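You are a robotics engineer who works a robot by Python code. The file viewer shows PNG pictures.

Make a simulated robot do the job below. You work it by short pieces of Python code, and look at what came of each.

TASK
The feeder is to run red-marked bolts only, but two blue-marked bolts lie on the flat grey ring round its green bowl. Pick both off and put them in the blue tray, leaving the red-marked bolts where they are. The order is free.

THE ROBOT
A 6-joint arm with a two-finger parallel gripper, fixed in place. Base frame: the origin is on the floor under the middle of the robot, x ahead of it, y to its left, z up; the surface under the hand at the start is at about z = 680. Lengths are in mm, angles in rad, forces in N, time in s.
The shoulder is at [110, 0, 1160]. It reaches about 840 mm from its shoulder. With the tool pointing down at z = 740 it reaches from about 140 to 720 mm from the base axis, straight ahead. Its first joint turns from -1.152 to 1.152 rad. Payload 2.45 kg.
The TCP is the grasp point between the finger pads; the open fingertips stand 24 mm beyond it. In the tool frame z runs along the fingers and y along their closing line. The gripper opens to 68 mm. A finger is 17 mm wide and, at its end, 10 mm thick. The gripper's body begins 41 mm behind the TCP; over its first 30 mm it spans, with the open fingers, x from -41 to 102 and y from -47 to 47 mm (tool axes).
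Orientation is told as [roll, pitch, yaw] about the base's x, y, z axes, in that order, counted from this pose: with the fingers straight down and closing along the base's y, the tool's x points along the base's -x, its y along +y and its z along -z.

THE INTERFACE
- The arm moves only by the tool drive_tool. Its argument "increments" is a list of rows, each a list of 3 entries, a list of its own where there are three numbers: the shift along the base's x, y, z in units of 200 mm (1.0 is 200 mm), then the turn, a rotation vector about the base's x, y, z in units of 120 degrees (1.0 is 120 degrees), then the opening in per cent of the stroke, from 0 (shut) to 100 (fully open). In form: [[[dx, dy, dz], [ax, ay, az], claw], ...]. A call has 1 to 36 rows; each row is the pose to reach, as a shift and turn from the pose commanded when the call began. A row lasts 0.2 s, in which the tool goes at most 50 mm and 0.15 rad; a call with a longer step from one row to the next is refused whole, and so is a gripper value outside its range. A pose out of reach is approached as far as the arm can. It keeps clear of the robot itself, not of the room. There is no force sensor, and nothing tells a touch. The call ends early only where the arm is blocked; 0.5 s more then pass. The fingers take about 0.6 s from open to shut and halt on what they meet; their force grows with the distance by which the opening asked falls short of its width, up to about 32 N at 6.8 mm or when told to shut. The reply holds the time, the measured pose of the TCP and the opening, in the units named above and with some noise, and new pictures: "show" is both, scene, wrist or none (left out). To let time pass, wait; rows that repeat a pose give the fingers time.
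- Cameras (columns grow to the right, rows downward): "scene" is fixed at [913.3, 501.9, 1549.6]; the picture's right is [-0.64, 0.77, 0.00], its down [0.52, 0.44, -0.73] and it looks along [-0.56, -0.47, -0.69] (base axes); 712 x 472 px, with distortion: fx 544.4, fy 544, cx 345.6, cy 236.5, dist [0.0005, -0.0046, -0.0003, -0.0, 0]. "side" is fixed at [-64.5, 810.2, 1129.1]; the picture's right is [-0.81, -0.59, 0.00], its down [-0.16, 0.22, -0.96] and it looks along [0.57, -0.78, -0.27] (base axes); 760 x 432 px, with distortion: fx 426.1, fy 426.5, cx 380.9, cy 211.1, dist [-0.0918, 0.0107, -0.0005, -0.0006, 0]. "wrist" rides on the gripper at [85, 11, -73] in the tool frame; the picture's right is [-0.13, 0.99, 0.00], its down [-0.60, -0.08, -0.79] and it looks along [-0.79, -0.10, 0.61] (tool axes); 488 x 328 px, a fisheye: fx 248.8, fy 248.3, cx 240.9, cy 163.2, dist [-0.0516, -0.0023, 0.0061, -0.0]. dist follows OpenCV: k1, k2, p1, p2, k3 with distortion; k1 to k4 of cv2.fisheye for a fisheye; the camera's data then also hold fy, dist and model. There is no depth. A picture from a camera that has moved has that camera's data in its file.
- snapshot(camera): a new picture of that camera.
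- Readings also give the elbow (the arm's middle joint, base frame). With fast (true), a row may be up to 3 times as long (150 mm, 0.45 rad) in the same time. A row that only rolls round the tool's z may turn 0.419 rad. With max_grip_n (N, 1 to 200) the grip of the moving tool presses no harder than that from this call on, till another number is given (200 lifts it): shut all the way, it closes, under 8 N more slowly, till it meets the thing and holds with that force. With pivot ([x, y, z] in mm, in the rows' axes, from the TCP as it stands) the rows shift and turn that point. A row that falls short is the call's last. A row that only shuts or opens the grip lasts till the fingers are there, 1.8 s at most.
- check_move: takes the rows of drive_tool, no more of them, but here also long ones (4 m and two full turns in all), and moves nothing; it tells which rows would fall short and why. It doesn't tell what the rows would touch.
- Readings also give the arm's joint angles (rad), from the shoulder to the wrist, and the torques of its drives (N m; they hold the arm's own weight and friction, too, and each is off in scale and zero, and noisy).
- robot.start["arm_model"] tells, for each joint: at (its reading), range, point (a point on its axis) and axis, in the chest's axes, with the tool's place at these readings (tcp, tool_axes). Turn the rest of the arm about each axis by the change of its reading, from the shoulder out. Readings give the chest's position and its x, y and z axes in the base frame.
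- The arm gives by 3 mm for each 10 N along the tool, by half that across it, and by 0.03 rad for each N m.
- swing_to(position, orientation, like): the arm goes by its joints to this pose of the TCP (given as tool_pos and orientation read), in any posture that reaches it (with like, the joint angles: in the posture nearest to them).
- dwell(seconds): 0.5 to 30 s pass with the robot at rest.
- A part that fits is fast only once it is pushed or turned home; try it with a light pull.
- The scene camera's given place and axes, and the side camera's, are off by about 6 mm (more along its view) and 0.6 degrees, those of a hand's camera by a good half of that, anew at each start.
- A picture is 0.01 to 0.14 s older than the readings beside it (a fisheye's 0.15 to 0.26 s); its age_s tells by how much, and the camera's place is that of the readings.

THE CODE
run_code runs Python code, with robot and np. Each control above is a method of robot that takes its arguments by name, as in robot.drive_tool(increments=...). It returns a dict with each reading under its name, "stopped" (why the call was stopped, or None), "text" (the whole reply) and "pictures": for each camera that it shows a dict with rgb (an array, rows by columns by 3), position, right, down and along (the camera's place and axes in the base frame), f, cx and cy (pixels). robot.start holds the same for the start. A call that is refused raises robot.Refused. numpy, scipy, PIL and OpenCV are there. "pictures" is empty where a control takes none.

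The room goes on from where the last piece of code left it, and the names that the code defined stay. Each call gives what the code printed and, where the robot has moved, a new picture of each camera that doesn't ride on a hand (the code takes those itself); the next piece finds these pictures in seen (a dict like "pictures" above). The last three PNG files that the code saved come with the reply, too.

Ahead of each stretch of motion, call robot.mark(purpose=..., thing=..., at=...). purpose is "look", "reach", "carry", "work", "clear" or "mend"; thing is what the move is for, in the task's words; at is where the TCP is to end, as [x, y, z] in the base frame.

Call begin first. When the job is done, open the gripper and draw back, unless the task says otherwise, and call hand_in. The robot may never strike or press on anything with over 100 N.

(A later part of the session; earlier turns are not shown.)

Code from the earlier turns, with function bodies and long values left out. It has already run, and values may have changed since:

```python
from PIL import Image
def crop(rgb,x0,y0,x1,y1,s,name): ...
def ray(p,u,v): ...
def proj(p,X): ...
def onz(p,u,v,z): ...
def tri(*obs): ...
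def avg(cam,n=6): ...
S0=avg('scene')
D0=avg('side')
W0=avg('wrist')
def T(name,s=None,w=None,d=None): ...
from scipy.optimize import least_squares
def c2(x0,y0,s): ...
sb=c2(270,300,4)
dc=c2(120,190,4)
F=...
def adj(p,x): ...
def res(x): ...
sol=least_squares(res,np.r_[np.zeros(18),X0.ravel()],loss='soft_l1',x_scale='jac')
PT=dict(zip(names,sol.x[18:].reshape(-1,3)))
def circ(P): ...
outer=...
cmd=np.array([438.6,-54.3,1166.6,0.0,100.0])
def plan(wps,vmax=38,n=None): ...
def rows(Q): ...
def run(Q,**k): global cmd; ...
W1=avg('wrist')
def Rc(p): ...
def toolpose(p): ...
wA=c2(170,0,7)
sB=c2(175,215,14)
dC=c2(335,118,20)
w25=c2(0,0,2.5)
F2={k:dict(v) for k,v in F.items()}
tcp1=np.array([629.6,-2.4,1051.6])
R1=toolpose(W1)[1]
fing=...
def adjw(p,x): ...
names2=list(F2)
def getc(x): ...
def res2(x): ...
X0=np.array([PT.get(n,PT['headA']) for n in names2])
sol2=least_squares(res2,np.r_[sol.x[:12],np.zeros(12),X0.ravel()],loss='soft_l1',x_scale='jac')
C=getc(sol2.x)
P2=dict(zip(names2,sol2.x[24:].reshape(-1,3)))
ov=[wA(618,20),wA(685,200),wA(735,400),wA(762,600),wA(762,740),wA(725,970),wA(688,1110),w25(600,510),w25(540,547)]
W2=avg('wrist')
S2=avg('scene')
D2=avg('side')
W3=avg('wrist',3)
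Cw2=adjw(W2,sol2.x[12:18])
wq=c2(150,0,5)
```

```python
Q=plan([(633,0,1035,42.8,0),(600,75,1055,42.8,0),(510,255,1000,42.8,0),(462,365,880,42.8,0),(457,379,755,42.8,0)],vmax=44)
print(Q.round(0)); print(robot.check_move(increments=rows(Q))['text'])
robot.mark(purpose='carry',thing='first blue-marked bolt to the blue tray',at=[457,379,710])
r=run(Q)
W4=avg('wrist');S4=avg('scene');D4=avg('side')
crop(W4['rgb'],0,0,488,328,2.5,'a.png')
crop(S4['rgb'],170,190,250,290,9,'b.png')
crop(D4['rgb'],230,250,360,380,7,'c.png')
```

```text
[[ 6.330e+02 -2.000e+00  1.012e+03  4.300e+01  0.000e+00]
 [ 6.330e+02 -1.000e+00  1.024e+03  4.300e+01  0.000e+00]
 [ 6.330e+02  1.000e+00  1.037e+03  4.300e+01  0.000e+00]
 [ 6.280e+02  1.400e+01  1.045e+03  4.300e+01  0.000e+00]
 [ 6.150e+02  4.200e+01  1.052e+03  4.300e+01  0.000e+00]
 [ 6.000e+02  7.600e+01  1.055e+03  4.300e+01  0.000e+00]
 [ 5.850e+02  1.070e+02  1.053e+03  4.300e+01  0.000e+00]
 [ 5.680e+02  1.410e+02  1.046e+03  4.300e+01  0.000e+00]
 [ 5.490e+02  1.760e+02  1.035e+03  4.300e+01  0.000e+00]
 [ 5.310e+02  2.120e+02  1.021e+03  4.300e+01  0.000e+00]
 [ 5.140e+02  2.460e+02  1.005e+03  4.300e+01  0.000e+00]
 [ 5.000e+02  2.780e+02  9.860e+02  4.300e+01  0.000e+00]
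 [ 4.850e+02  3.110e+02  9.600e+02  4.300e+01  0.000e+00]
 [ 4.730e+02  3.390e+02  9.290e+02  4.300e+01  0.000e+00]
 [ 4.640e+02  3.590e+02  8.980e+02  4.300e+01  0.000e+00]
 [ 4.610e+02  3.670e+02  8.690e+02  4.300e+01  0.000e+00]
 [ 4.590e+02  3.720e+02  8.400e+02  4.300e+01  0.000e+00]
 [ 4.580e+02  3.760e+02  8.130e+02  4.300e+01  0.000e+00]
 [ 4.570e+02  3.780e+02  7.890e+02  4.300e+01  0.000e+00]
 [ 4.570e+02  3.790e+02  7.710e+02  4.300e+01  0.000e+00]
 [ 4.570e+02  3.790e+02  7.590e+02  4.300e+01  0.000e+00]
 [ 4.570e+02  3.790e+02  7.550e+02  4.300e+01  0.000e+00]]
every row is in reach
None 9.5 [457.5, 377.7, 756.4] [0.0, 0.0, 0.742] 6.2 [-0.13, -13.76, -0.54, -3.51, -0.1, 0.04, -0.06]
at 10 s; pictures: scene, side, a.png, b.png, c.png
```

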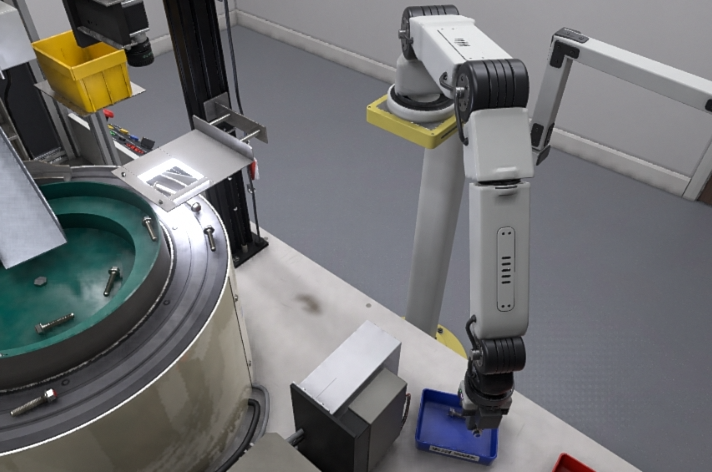

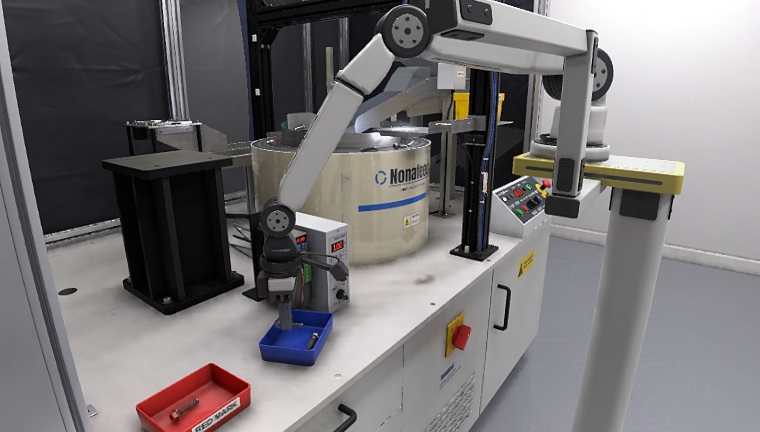

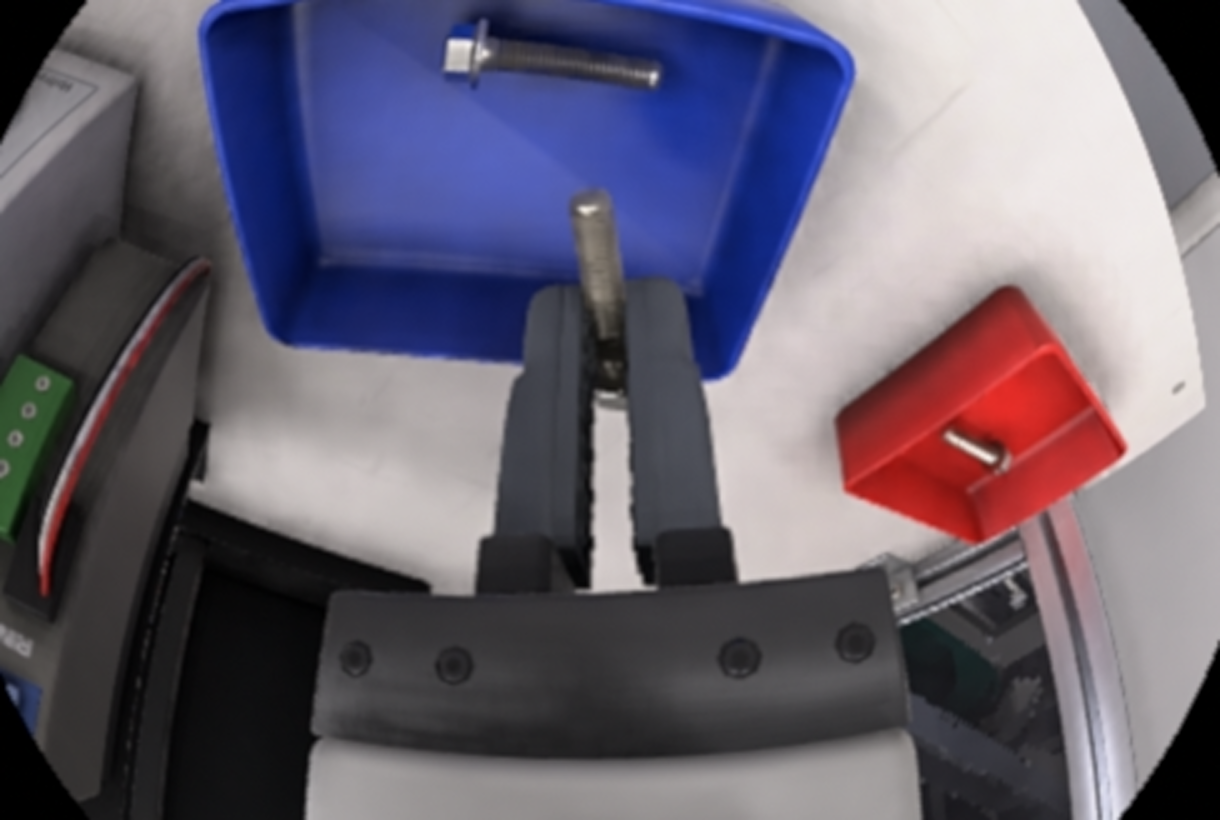

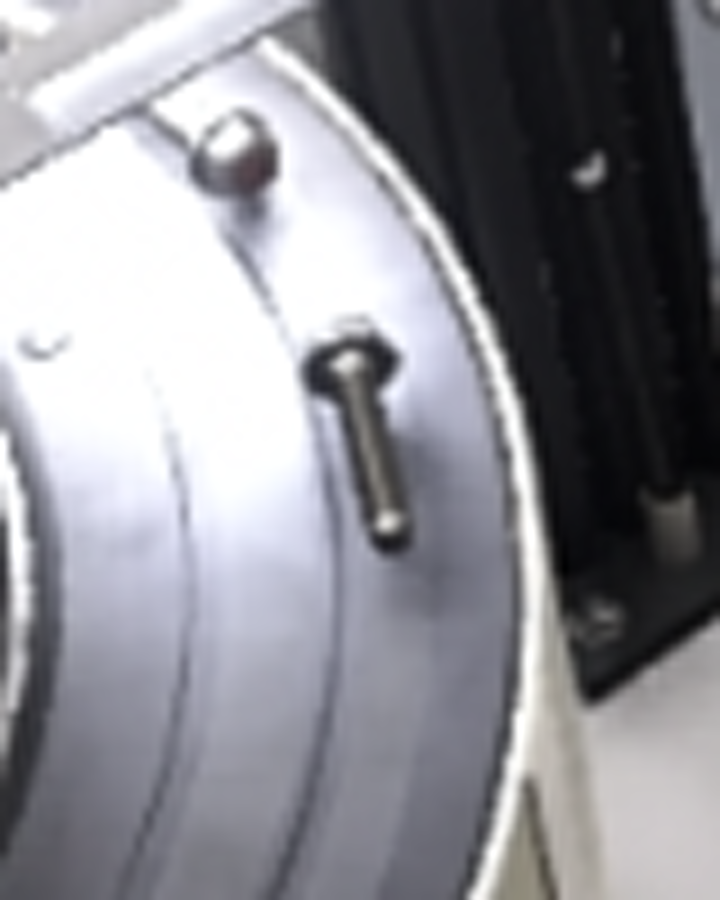

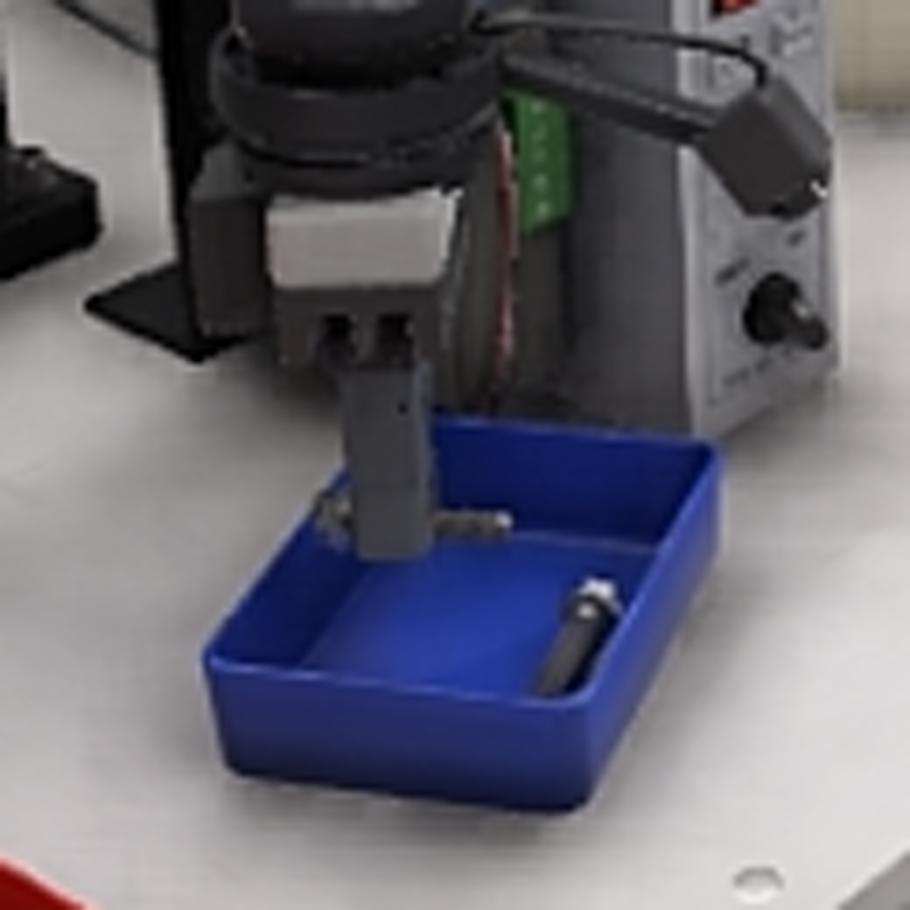

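```python
Cw4=adjw(W4,sol2.x[12:18]);d7=c2(230,250,7)
print('tip',tri((Cw4,*w25(657,74)),(C['s'],*sb(822,482))))
print('flange',tri((Cw4,*w25(480,55)),(C['s'],*sb(735,453)),(C['d'],*d7(594,607))))
print('floor corner',tri((Cw4,*w25(322,265)),(C['d'],*dc(672,537))))
for n,uv in(('t1',(207,25)),('t2',(850,62)),('t4',(280,340)),('t3',(725,378))): print(n,tri((Cw4,*w25(*uv)),(C['s'],*F[n]['s']),(C['d'],*F[n]['d'])))
print('held tip',tri((Cw4,*w25(590,197)),(C['d'],*d7(508,523))), 'fingertip side',proj(C['d'],np.array([457.3,378.3,755.5-24])+13*np.array([-.68,.73,0])),d7(395,558))
for uv in((322,265),(700,290),(775,45)): print(onz(Cw4,*w25(*uv),682).round(1))
s9=c2(170,190,9)
print('B',onz(C['s'],*s9(351,366),988.8),onz(C['s'],*s9(390,533),985))
```

```text
tip (array([421.6, 368.2, 683.6]), [0.8, 0.8])
flange (array([438.1, 332.2, 690.9]), [1.4, 1.5, 1.2])
floor corner (array([526.8, 319.3, 680.4]), [0.1, 0.1])
t1 (array([444.9, 274. , 712.7]), [0.3, 0.3, 0.3])
t2 (array([386.2, 386.3, 712.5]), [0.8, 0.4, 0.7])
t4 (array([529.7, 317. , 711.7]), [0.5, 0.4, 0.6])
t3 (array([472. , 429.8, 713.5]), [0.6, 0.5, 0.4])
held tip (array([436.1, 360.8, 730.9]), [1.1, 1.1]) fingertip side [[286.22351122 328.40602171]] (286.0, 329.2857142857143)
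[525.4 319.4 682. ]
[469.8 423.8 682. ]
[397.2 386.1 682. ]
B [591.7785294  -54.47357814 988.8       ] [611.24367152 -21.20396655 985.        ]
at 10 s; pictures: none, as the robot has not moved
```

```python
robot.mark(purpose='carry',thing='first blue-marked bolt to the blue tray',at=[459,378,709])
r=run(plan([(459,378,709,42.8,0)],n=4))
robot.mark(purpose='clear',thing='first blue-marked bolt',at=[459,378,709])
r=run(np.array([[*cmd[:4],32.]]))
W5=avg('wrist',3)
crop(W5['rgb'],0,0,488,328,2.5,'a.png')
```

```text
None 10.6 [460.3, 377.9, 711.6] [0.0, 0.002, 0.742] 6.2 [0.65, -10.2, -0.6, -3.08, -0.05, -0.61, -0.17]
None 11.2 [458.9, 377.8, 707.9] [-0.001, 0.003, 0.742] 21.7 [-0.05, -13.82, -0.51, -3.01, -0.2, -0.27, -0.06]
at 11 s; pictures: scene, side, a.png
```

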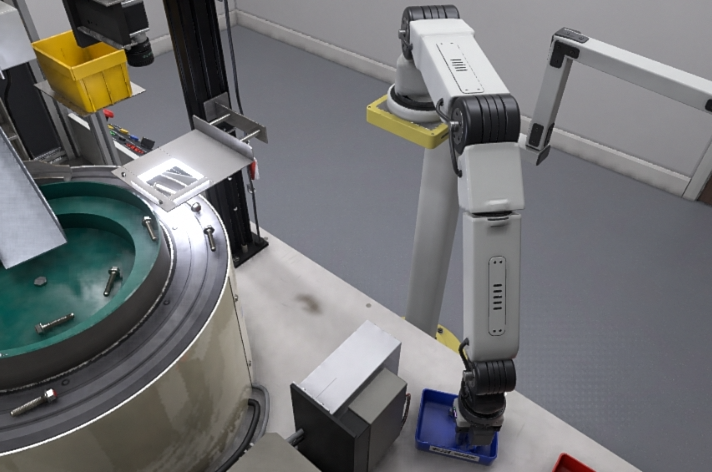

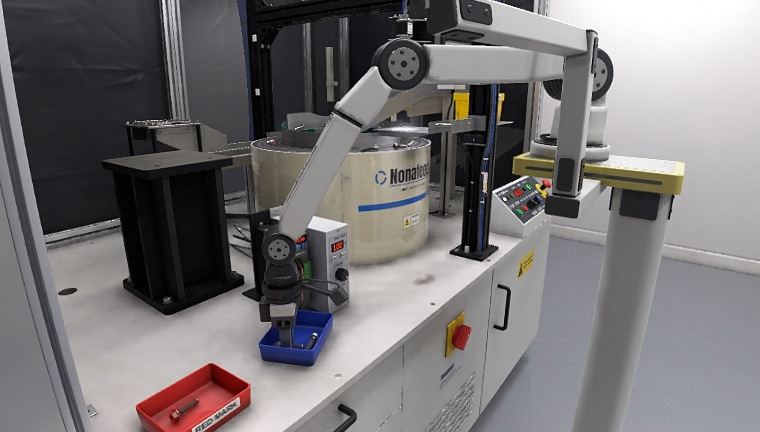

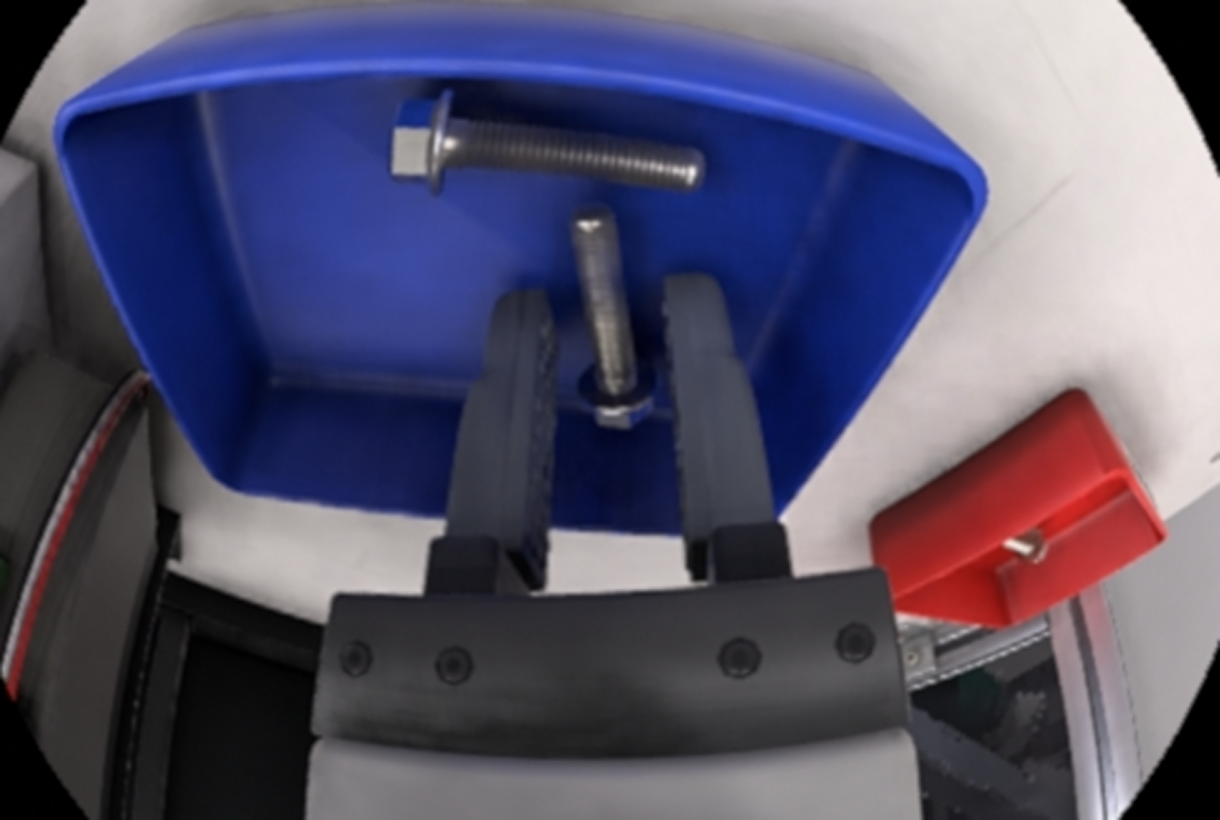

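```python
Q=plan([(459,378,760,42.8,32),(463,365,880,44,36),(510,255,1005,49,42),(578,50,1068,57,44),(597.6,-42.8,1048,59.7,44)],vmax=44)
print(len(Q),robot.check_move(increments=rows(Q))['text'])
robot.mark(purpose='reach',thing='second blue-marked bolt',at=[597.6,-42.8,1007.5])
r=run(Q)
W6=avg('wrist');S6=avg('scene');D6=avg('side')
crop(W6['rgb'],0,0,488,328,2.5,'a.png')
crop(W6['rgb'],170,0,320,160,7,'b.png')
crop(D6['rgb'],320,70,460,170,9,'c.png')
```

```text
23 every row is in reach
None 16.3 [597.5, -41.5, 1047.0] [0.0, 0.004, 1.042] 28.9 [0.07, -11.11, -0.58, -4.78, -0.13, -0.07, -0.09]
at 16 s; pictures: scene, side, a.png, b.png, c.png
```

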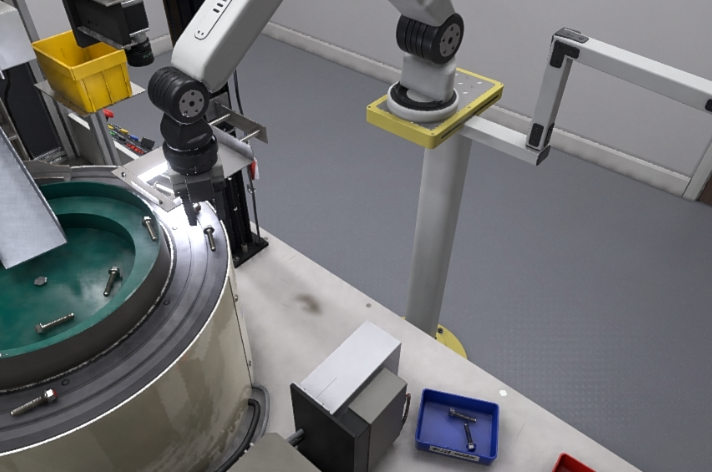

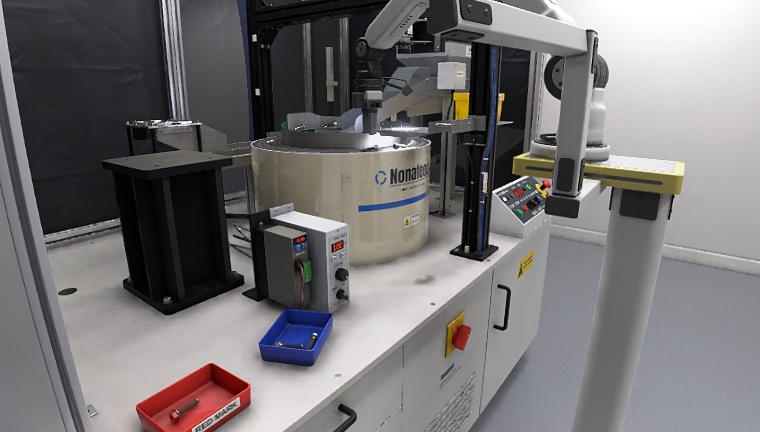

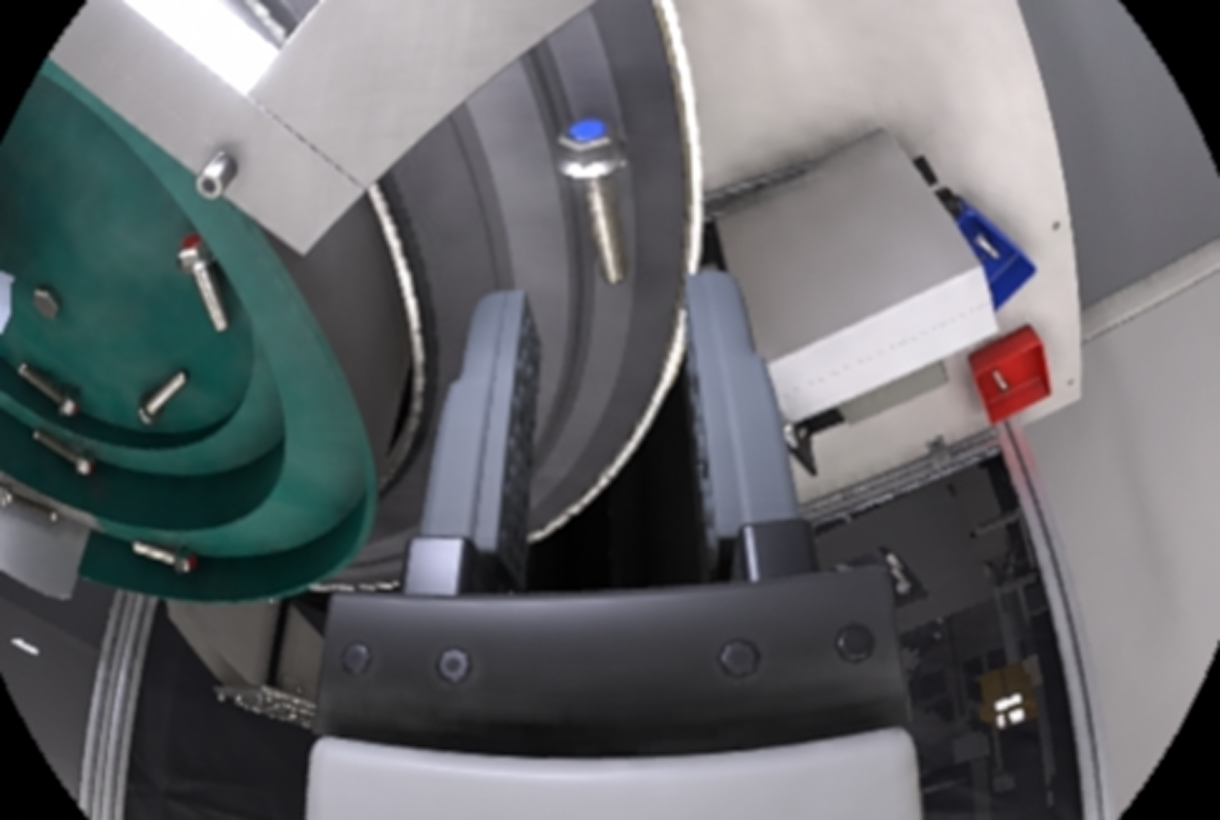

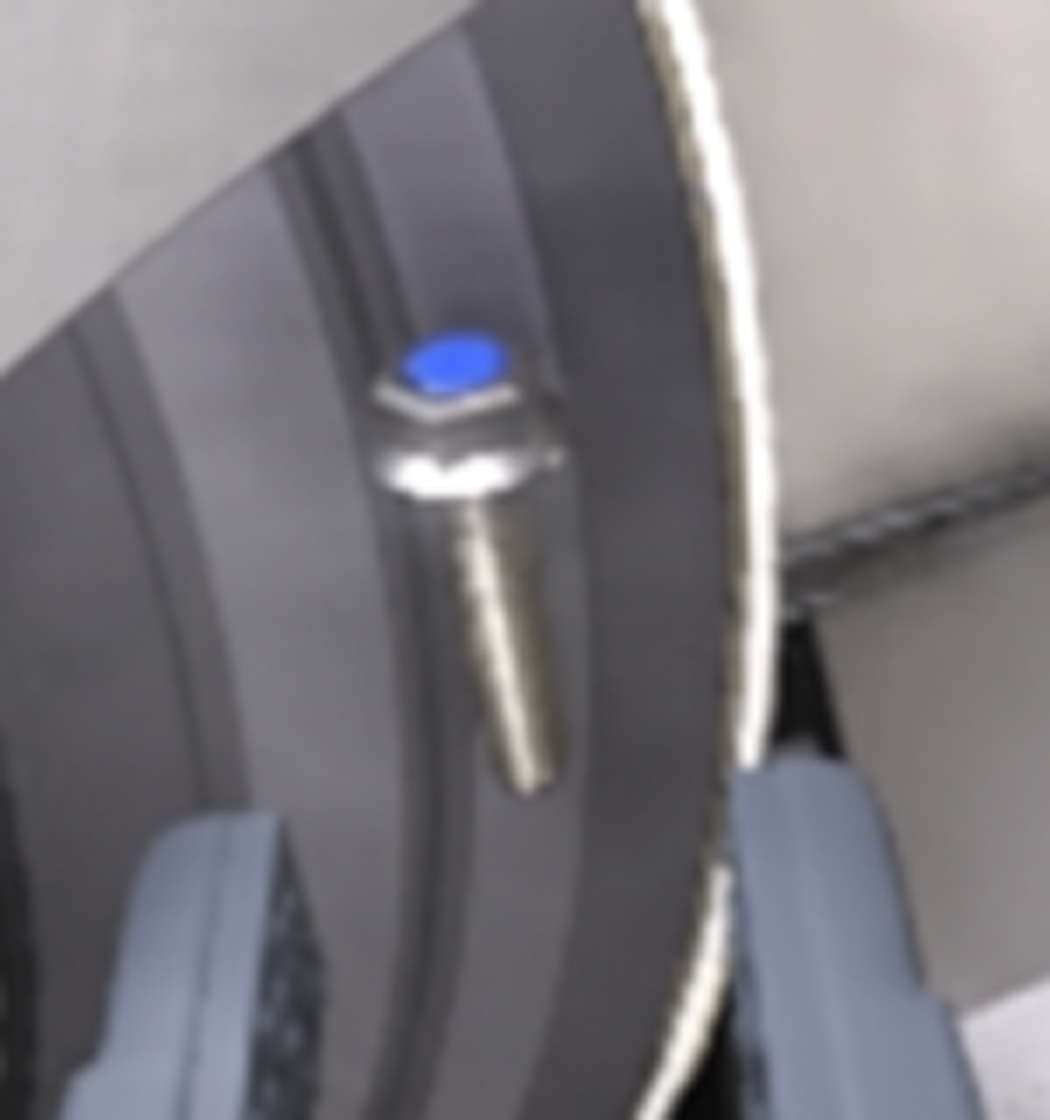

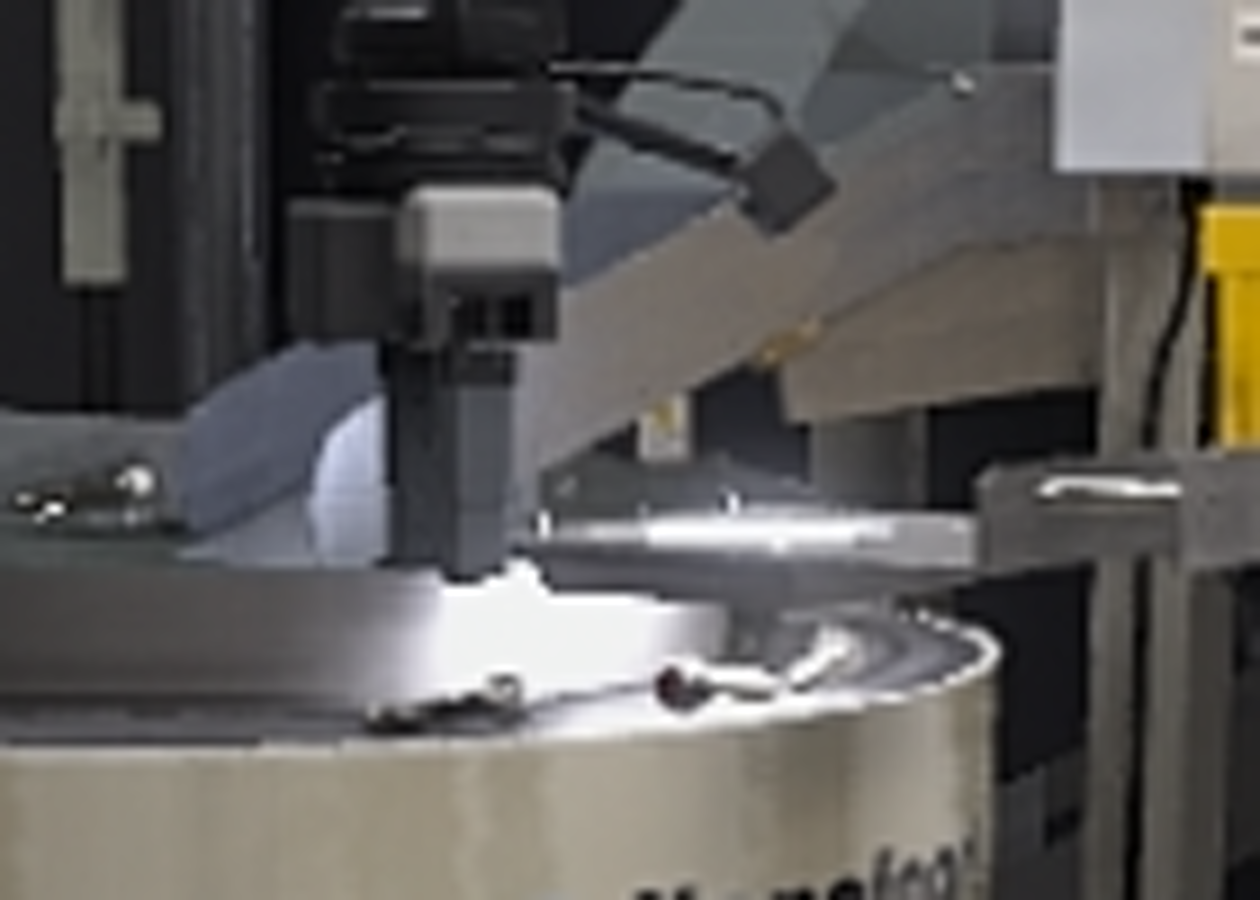

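```python
Cw6=adjw(W6,sol2.x[12:18])
fl=onz(Cw6,*wA(470,452),988.8);tp=onz(Cw6,*wA(532,775),985)
print(fl,tp,np.degrees(np.arctan2(*(tp-fl)[[1,0]])),toolpose(W6)[0],toolpose(W1)[0])
Cw1=adjw(W1,sol2.x[12:18]);print('A same way',onz(Cw1,*wA(503,712),988.8),onz(Cw1,*wA(450,335),985))
print(tri((Cw6,*wA(470,452)),(C['s'],*s9(351,366))),tri((Cw6,*wA(532,775)),(C['s'],*s9(390,533))))
```

```text
[589.14707317 -56.32304724 988.8       ] [608.67337031 -22.26894005 985.        ] 60.17045589135238 [ 597.71251419  -43.1914749  1046.96989102] [ 629.84094882   -4.14614961 1051.81582599]
A same way [641.87652293   6.67975868 988.8       ] [613.16160346 -19.81760029 985.        ]
(array([590.3, -55.9, 987. ]), [0.6, 0.6]) (array([610. , -21.9, 983.8]), [0.8, 0.8])
at 16 s; pictures: none, as the robot has not moved
```

```python
r=run(plan([(597.5,-43.2,1007.8,59.9,44)],n=4))
W7=avg('wrist',3);D7=avg('side',3)
crop(W7['rgb'],150,0,340,200,5,'a.png')
crop(D7['rgb'],340,100,430,163,12,'c.png')
```

```text
None 17.6 [597.5, -44.0, 1009.1] [-0.001, 0.002, 1.039] 28.9 [0.18, -11.16, -0.38, -4.35, -0.12, 0.01, -0.08]
at 18 s; pictures: scene, side, a.png, c.png
```

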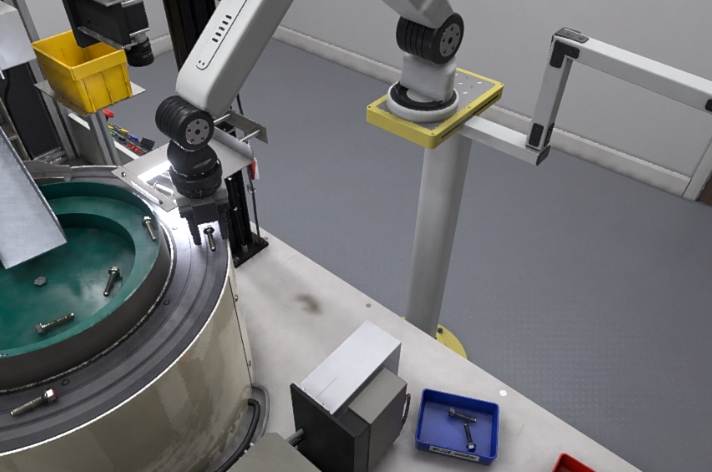

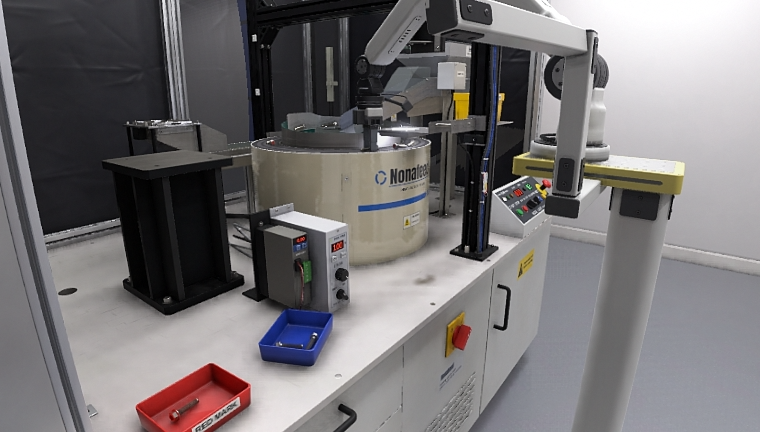

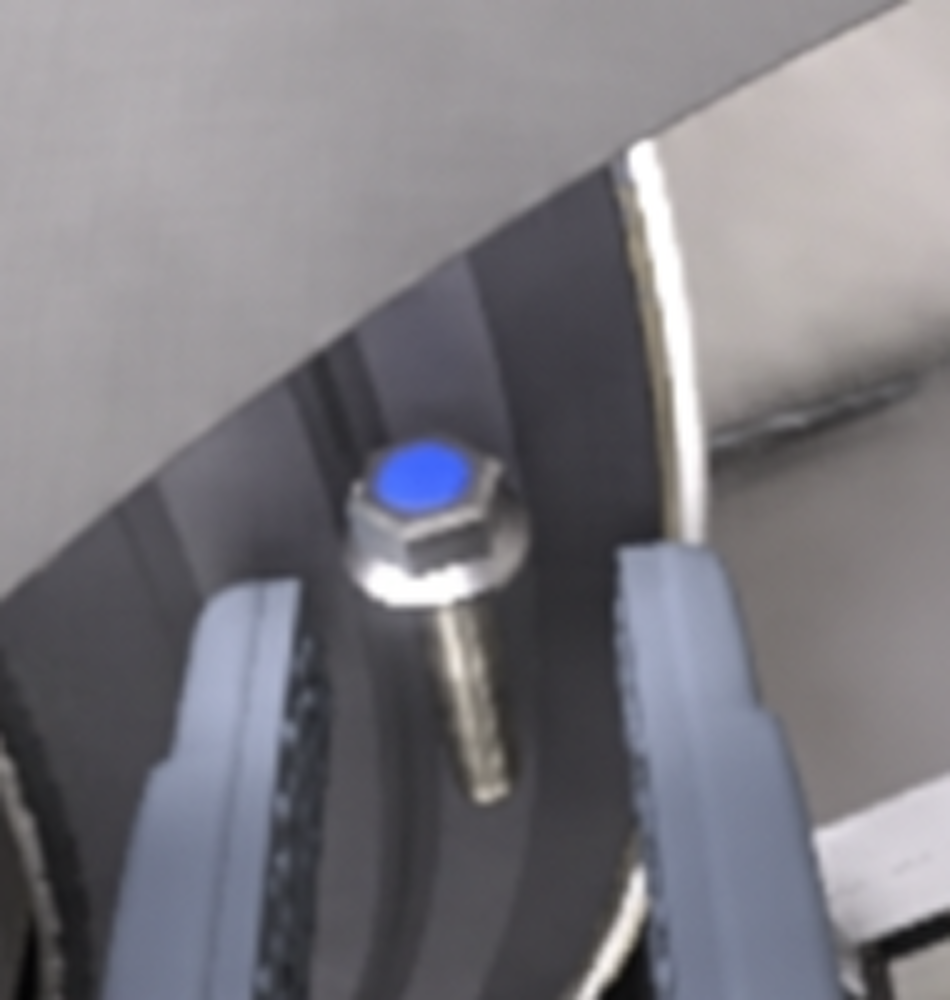

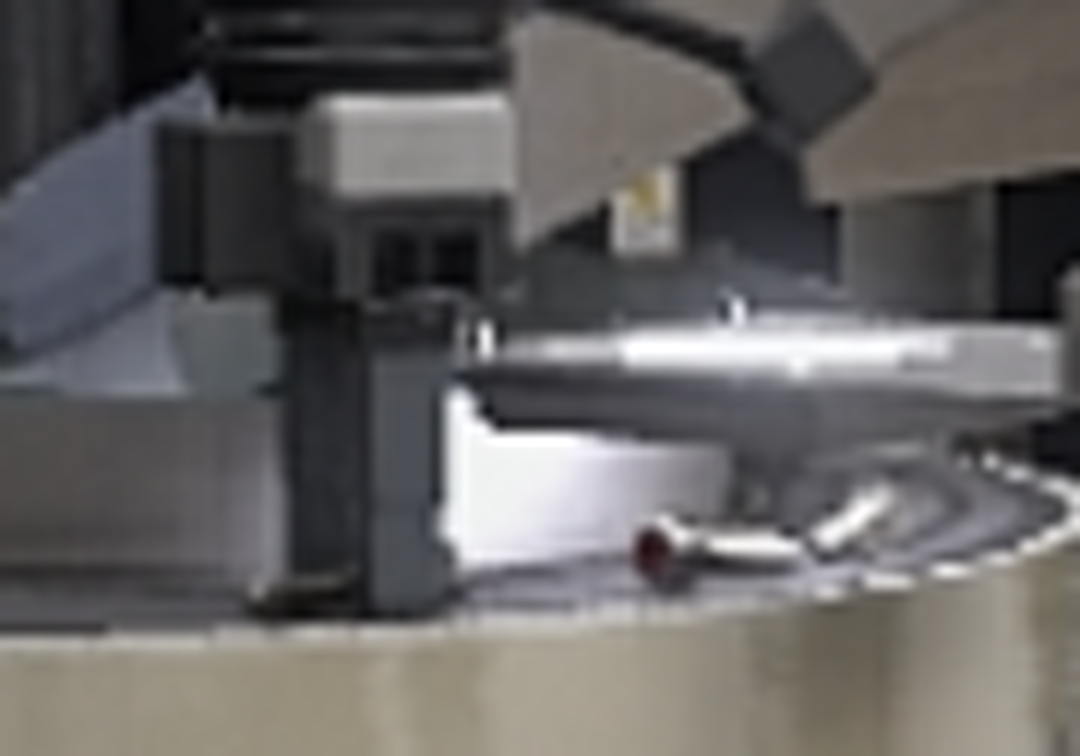

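```python
r=run(np.array([[*cmd[:4],0.]]))
W8=avg('wrist',3)
crop(W8['rgb'],150,0,340,200,5,'a.png')
Cw5=adjw(W5,sol2.x[12:18])
ctr=np.array([458.2,351.8]);u=np.array([.891,.454]);v=np.array([-.454,.891])
for n,X in(('A head',onz(C['s'],471,446.5,691)),('A tip',onz(C['s'],466.5,425,686)),('old head',np.array([438.1,332.2])),('old tip',np.array([421.6,368.2]))):
    print(n,X.round(1),((X[:2]-ctr)@u).round(1),((X[:2]-ctr)@v).round(1))
crop(S6['rgb'],405,380,510,472,9,'b.png')
```

```text
None 18.2 [597.8, -44.1, 1008.7] [-0.002, 0.004, 1.046] 6.6 [0.28, -12.22, -0.44, -3.84, -0.12, -0.07, -0.06]
A head [471.  387.8 691. ] 27.8 26.3
A tip [440.7 361.5 686. ] -11.2 16.6
old head [438.1 332.2] -26.8 -8.3
old tip [421.6 368.2] -25.2 31.2
at 18 s; pictures: scene, side, a.png, b.png
```

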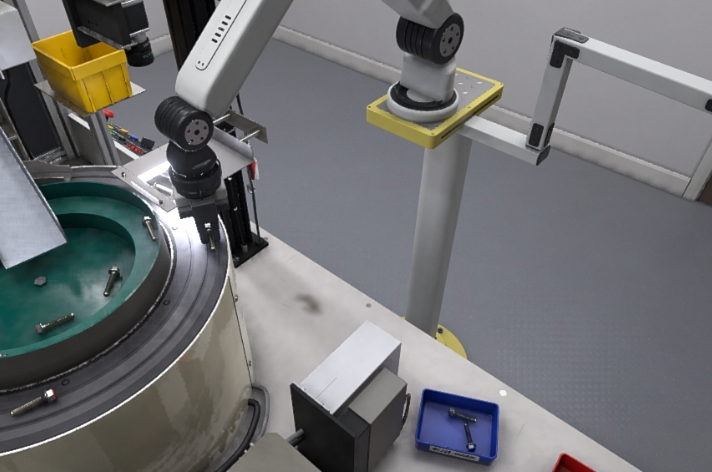

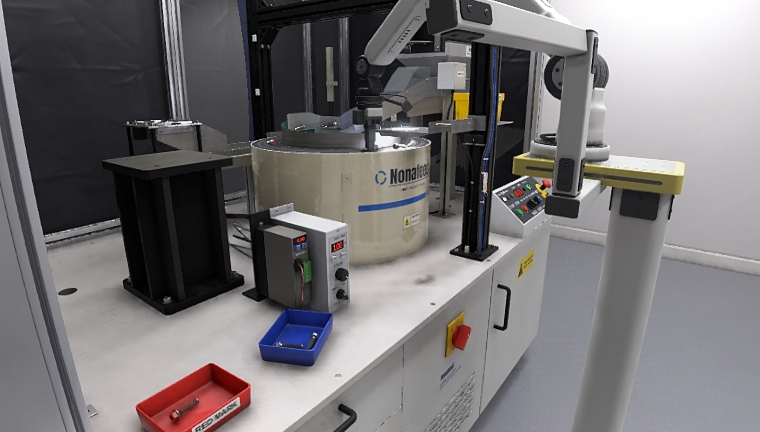

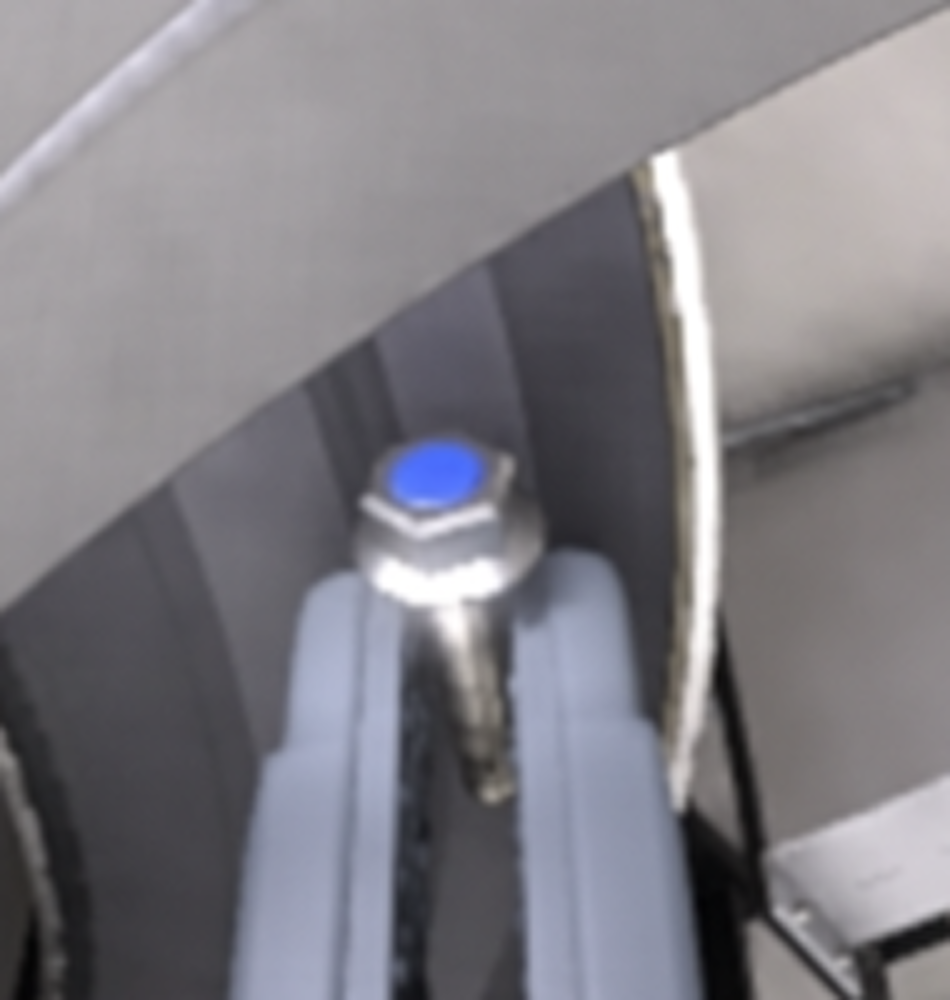

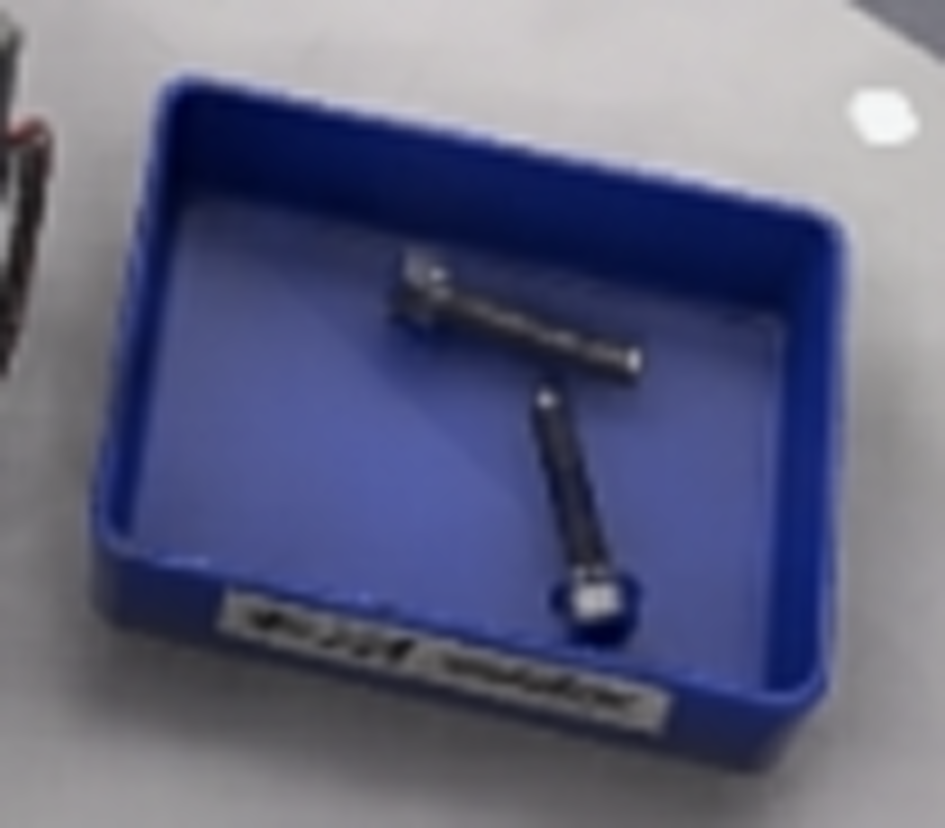

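```python
Q=plan([(598,-41,1036,59.9,0),(578,40,1058,58.5,0),(508,245,1005,54,0),(476,338,885,52,0),(474.4,344.3,770,52,0),(474.4,344.3,713.5,52,0)],vmax=42)
print(len(Q),Q[-6:].round(1),robot.check_move(increments=rows(Q))['text'])
robot.mark(purpose='carry',thing='second blue-marked bolt to the blue tray',at=[474.4,344.3,713.5])
r=run(Q)
W9=avg('wrist',3);D9=avg('side',3)
crop(W9['rgb'],0,0,488,328,2.5,'a.png')
crop(D9['rgb'],230,250,360,380,7,'c.png')
```

```text
24 [[474.4 344.1 788.3  52.    0. ]
 [474.4 344.3 762.7  52.    0. ]
 [474.4 344.3 742.1  52.    0. ]
 [474.4 344.3 726.6  52.    0. ]
 [474.4 344.3 716.9  52.    0. ]
 [474.4 344.3 713.5  52.    0. ]] every row is in reach
None 23.4 [474.7, 343.5, 713.4] [0.001, 0.002, 0.909] 6.6 [0.21, -14.14, -0.32, -2.83, -0.09, -0.13, -0.09]
at 23 s; pictures: scene, side, a.png, c.png
```

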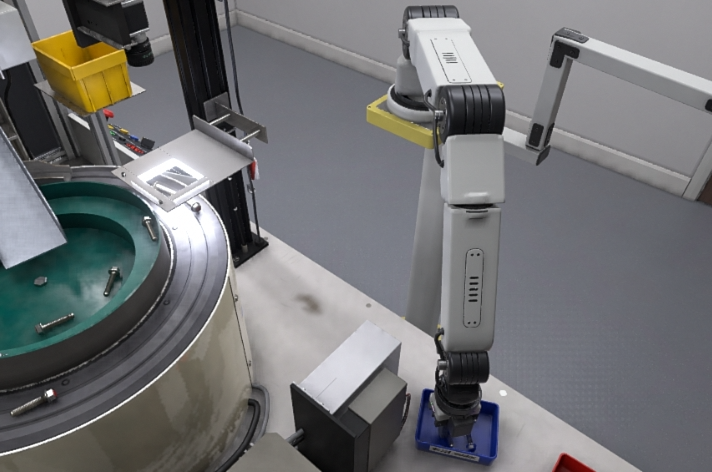

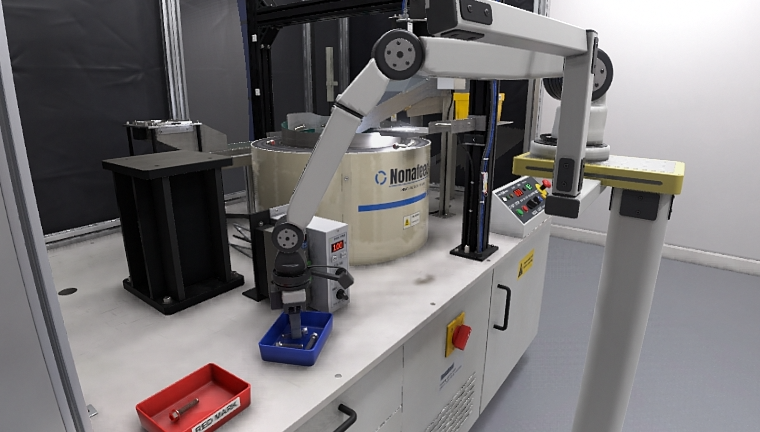

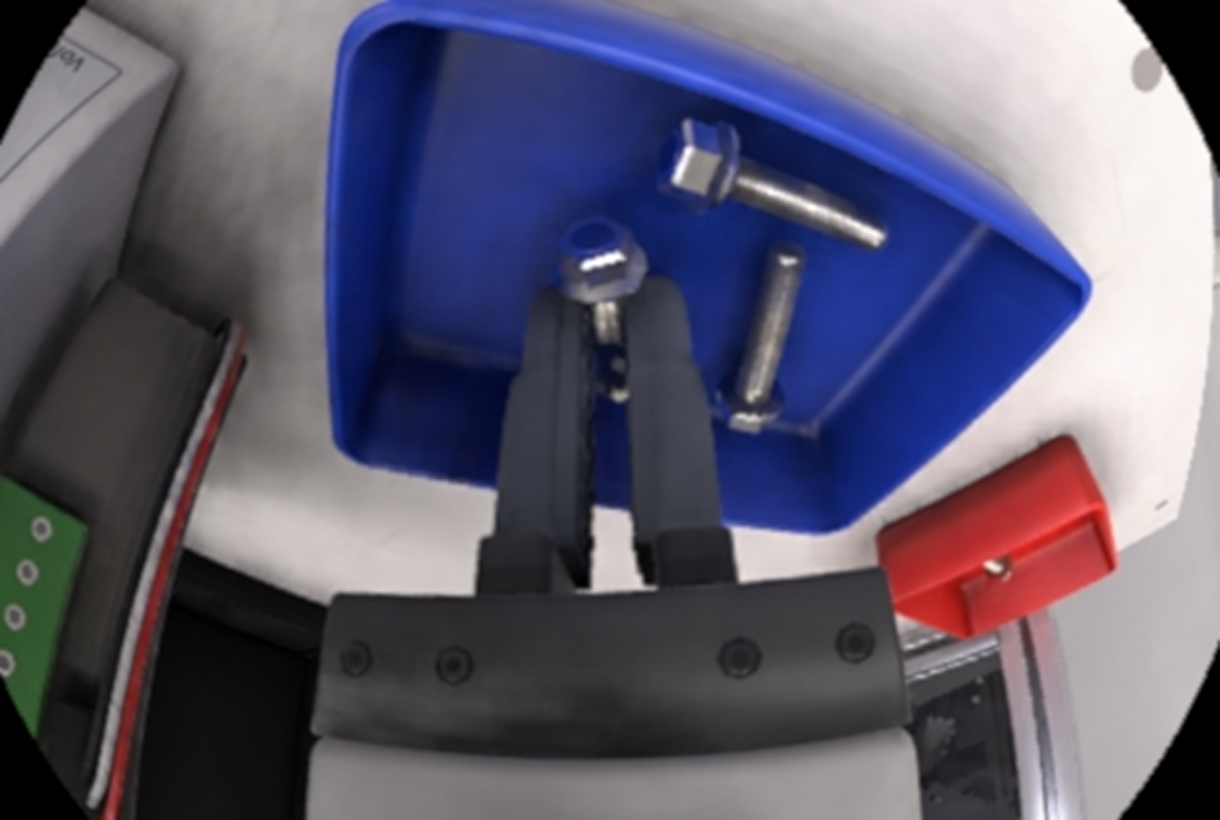

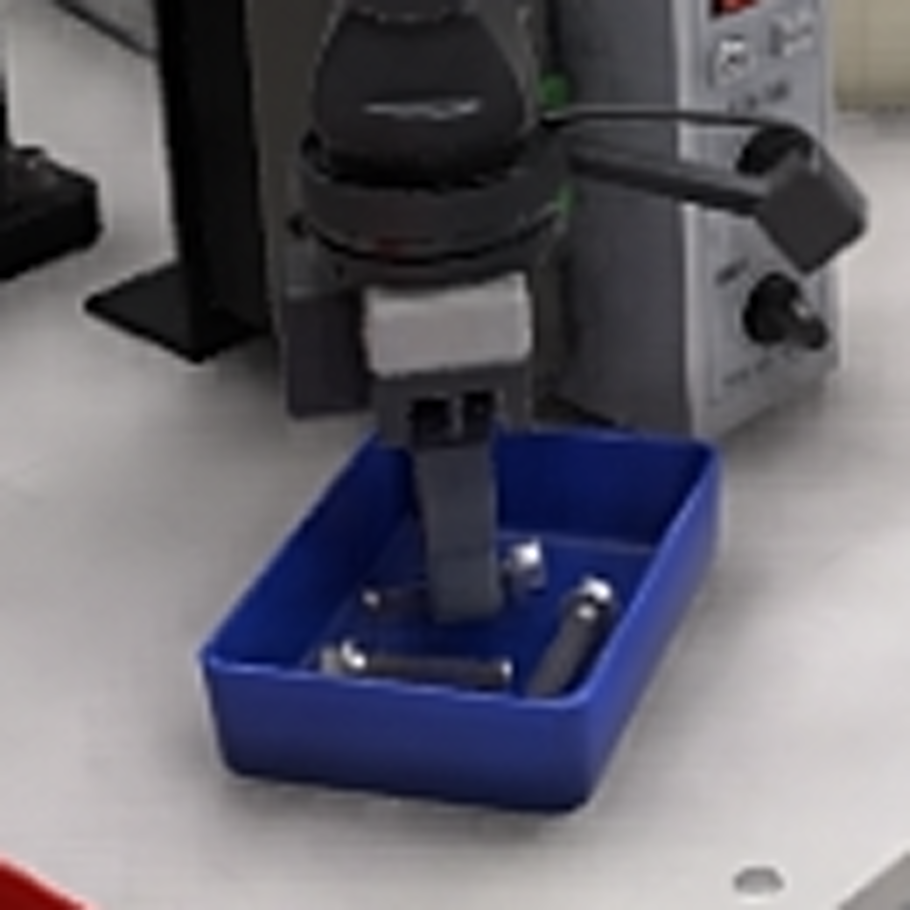

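```python
robot.mark(purpose='clear',thing='second blue-marked bolt',at=[440,335,900])
r=run(np.array([[*cmd[:4],32.]]))
r=run(plan([(474,344.3,755,52,34),(462,342,830,52,75),(440,335,900,52,100)],vmax=40))
W10=avg('wrist');S10=avg('scene');D10=avg('side')
crop(S10['rgb'],405,380,510,472,9,'a.png')
Image.fromarray(np.clip(np.abs(S10['rgb'].astype(int)-S0['rgb'])*4,0,255).astype(np.uint8)).resize((1424,944)).save('b.png')
crop(D10['rgb'],240,100,460,180,6,'c.png')
```

```text
None 23.9 [474.6, 343.4, 713.3] [0.001, 0.002, 0.909] 21.6 [0.3, -13.76, -0.48, -2.95, -0.1, -0.02, -0.1]
None 25.9 [440.2, 336.8, 900.3] [0.001, 0.001, 0.909] 66.7 [0.24, -12.52, -0.53, -3.19, -0.07, 0.07, -0.11]
at 26 s; pictures: scene, side, a.png, b.png, c.png
```

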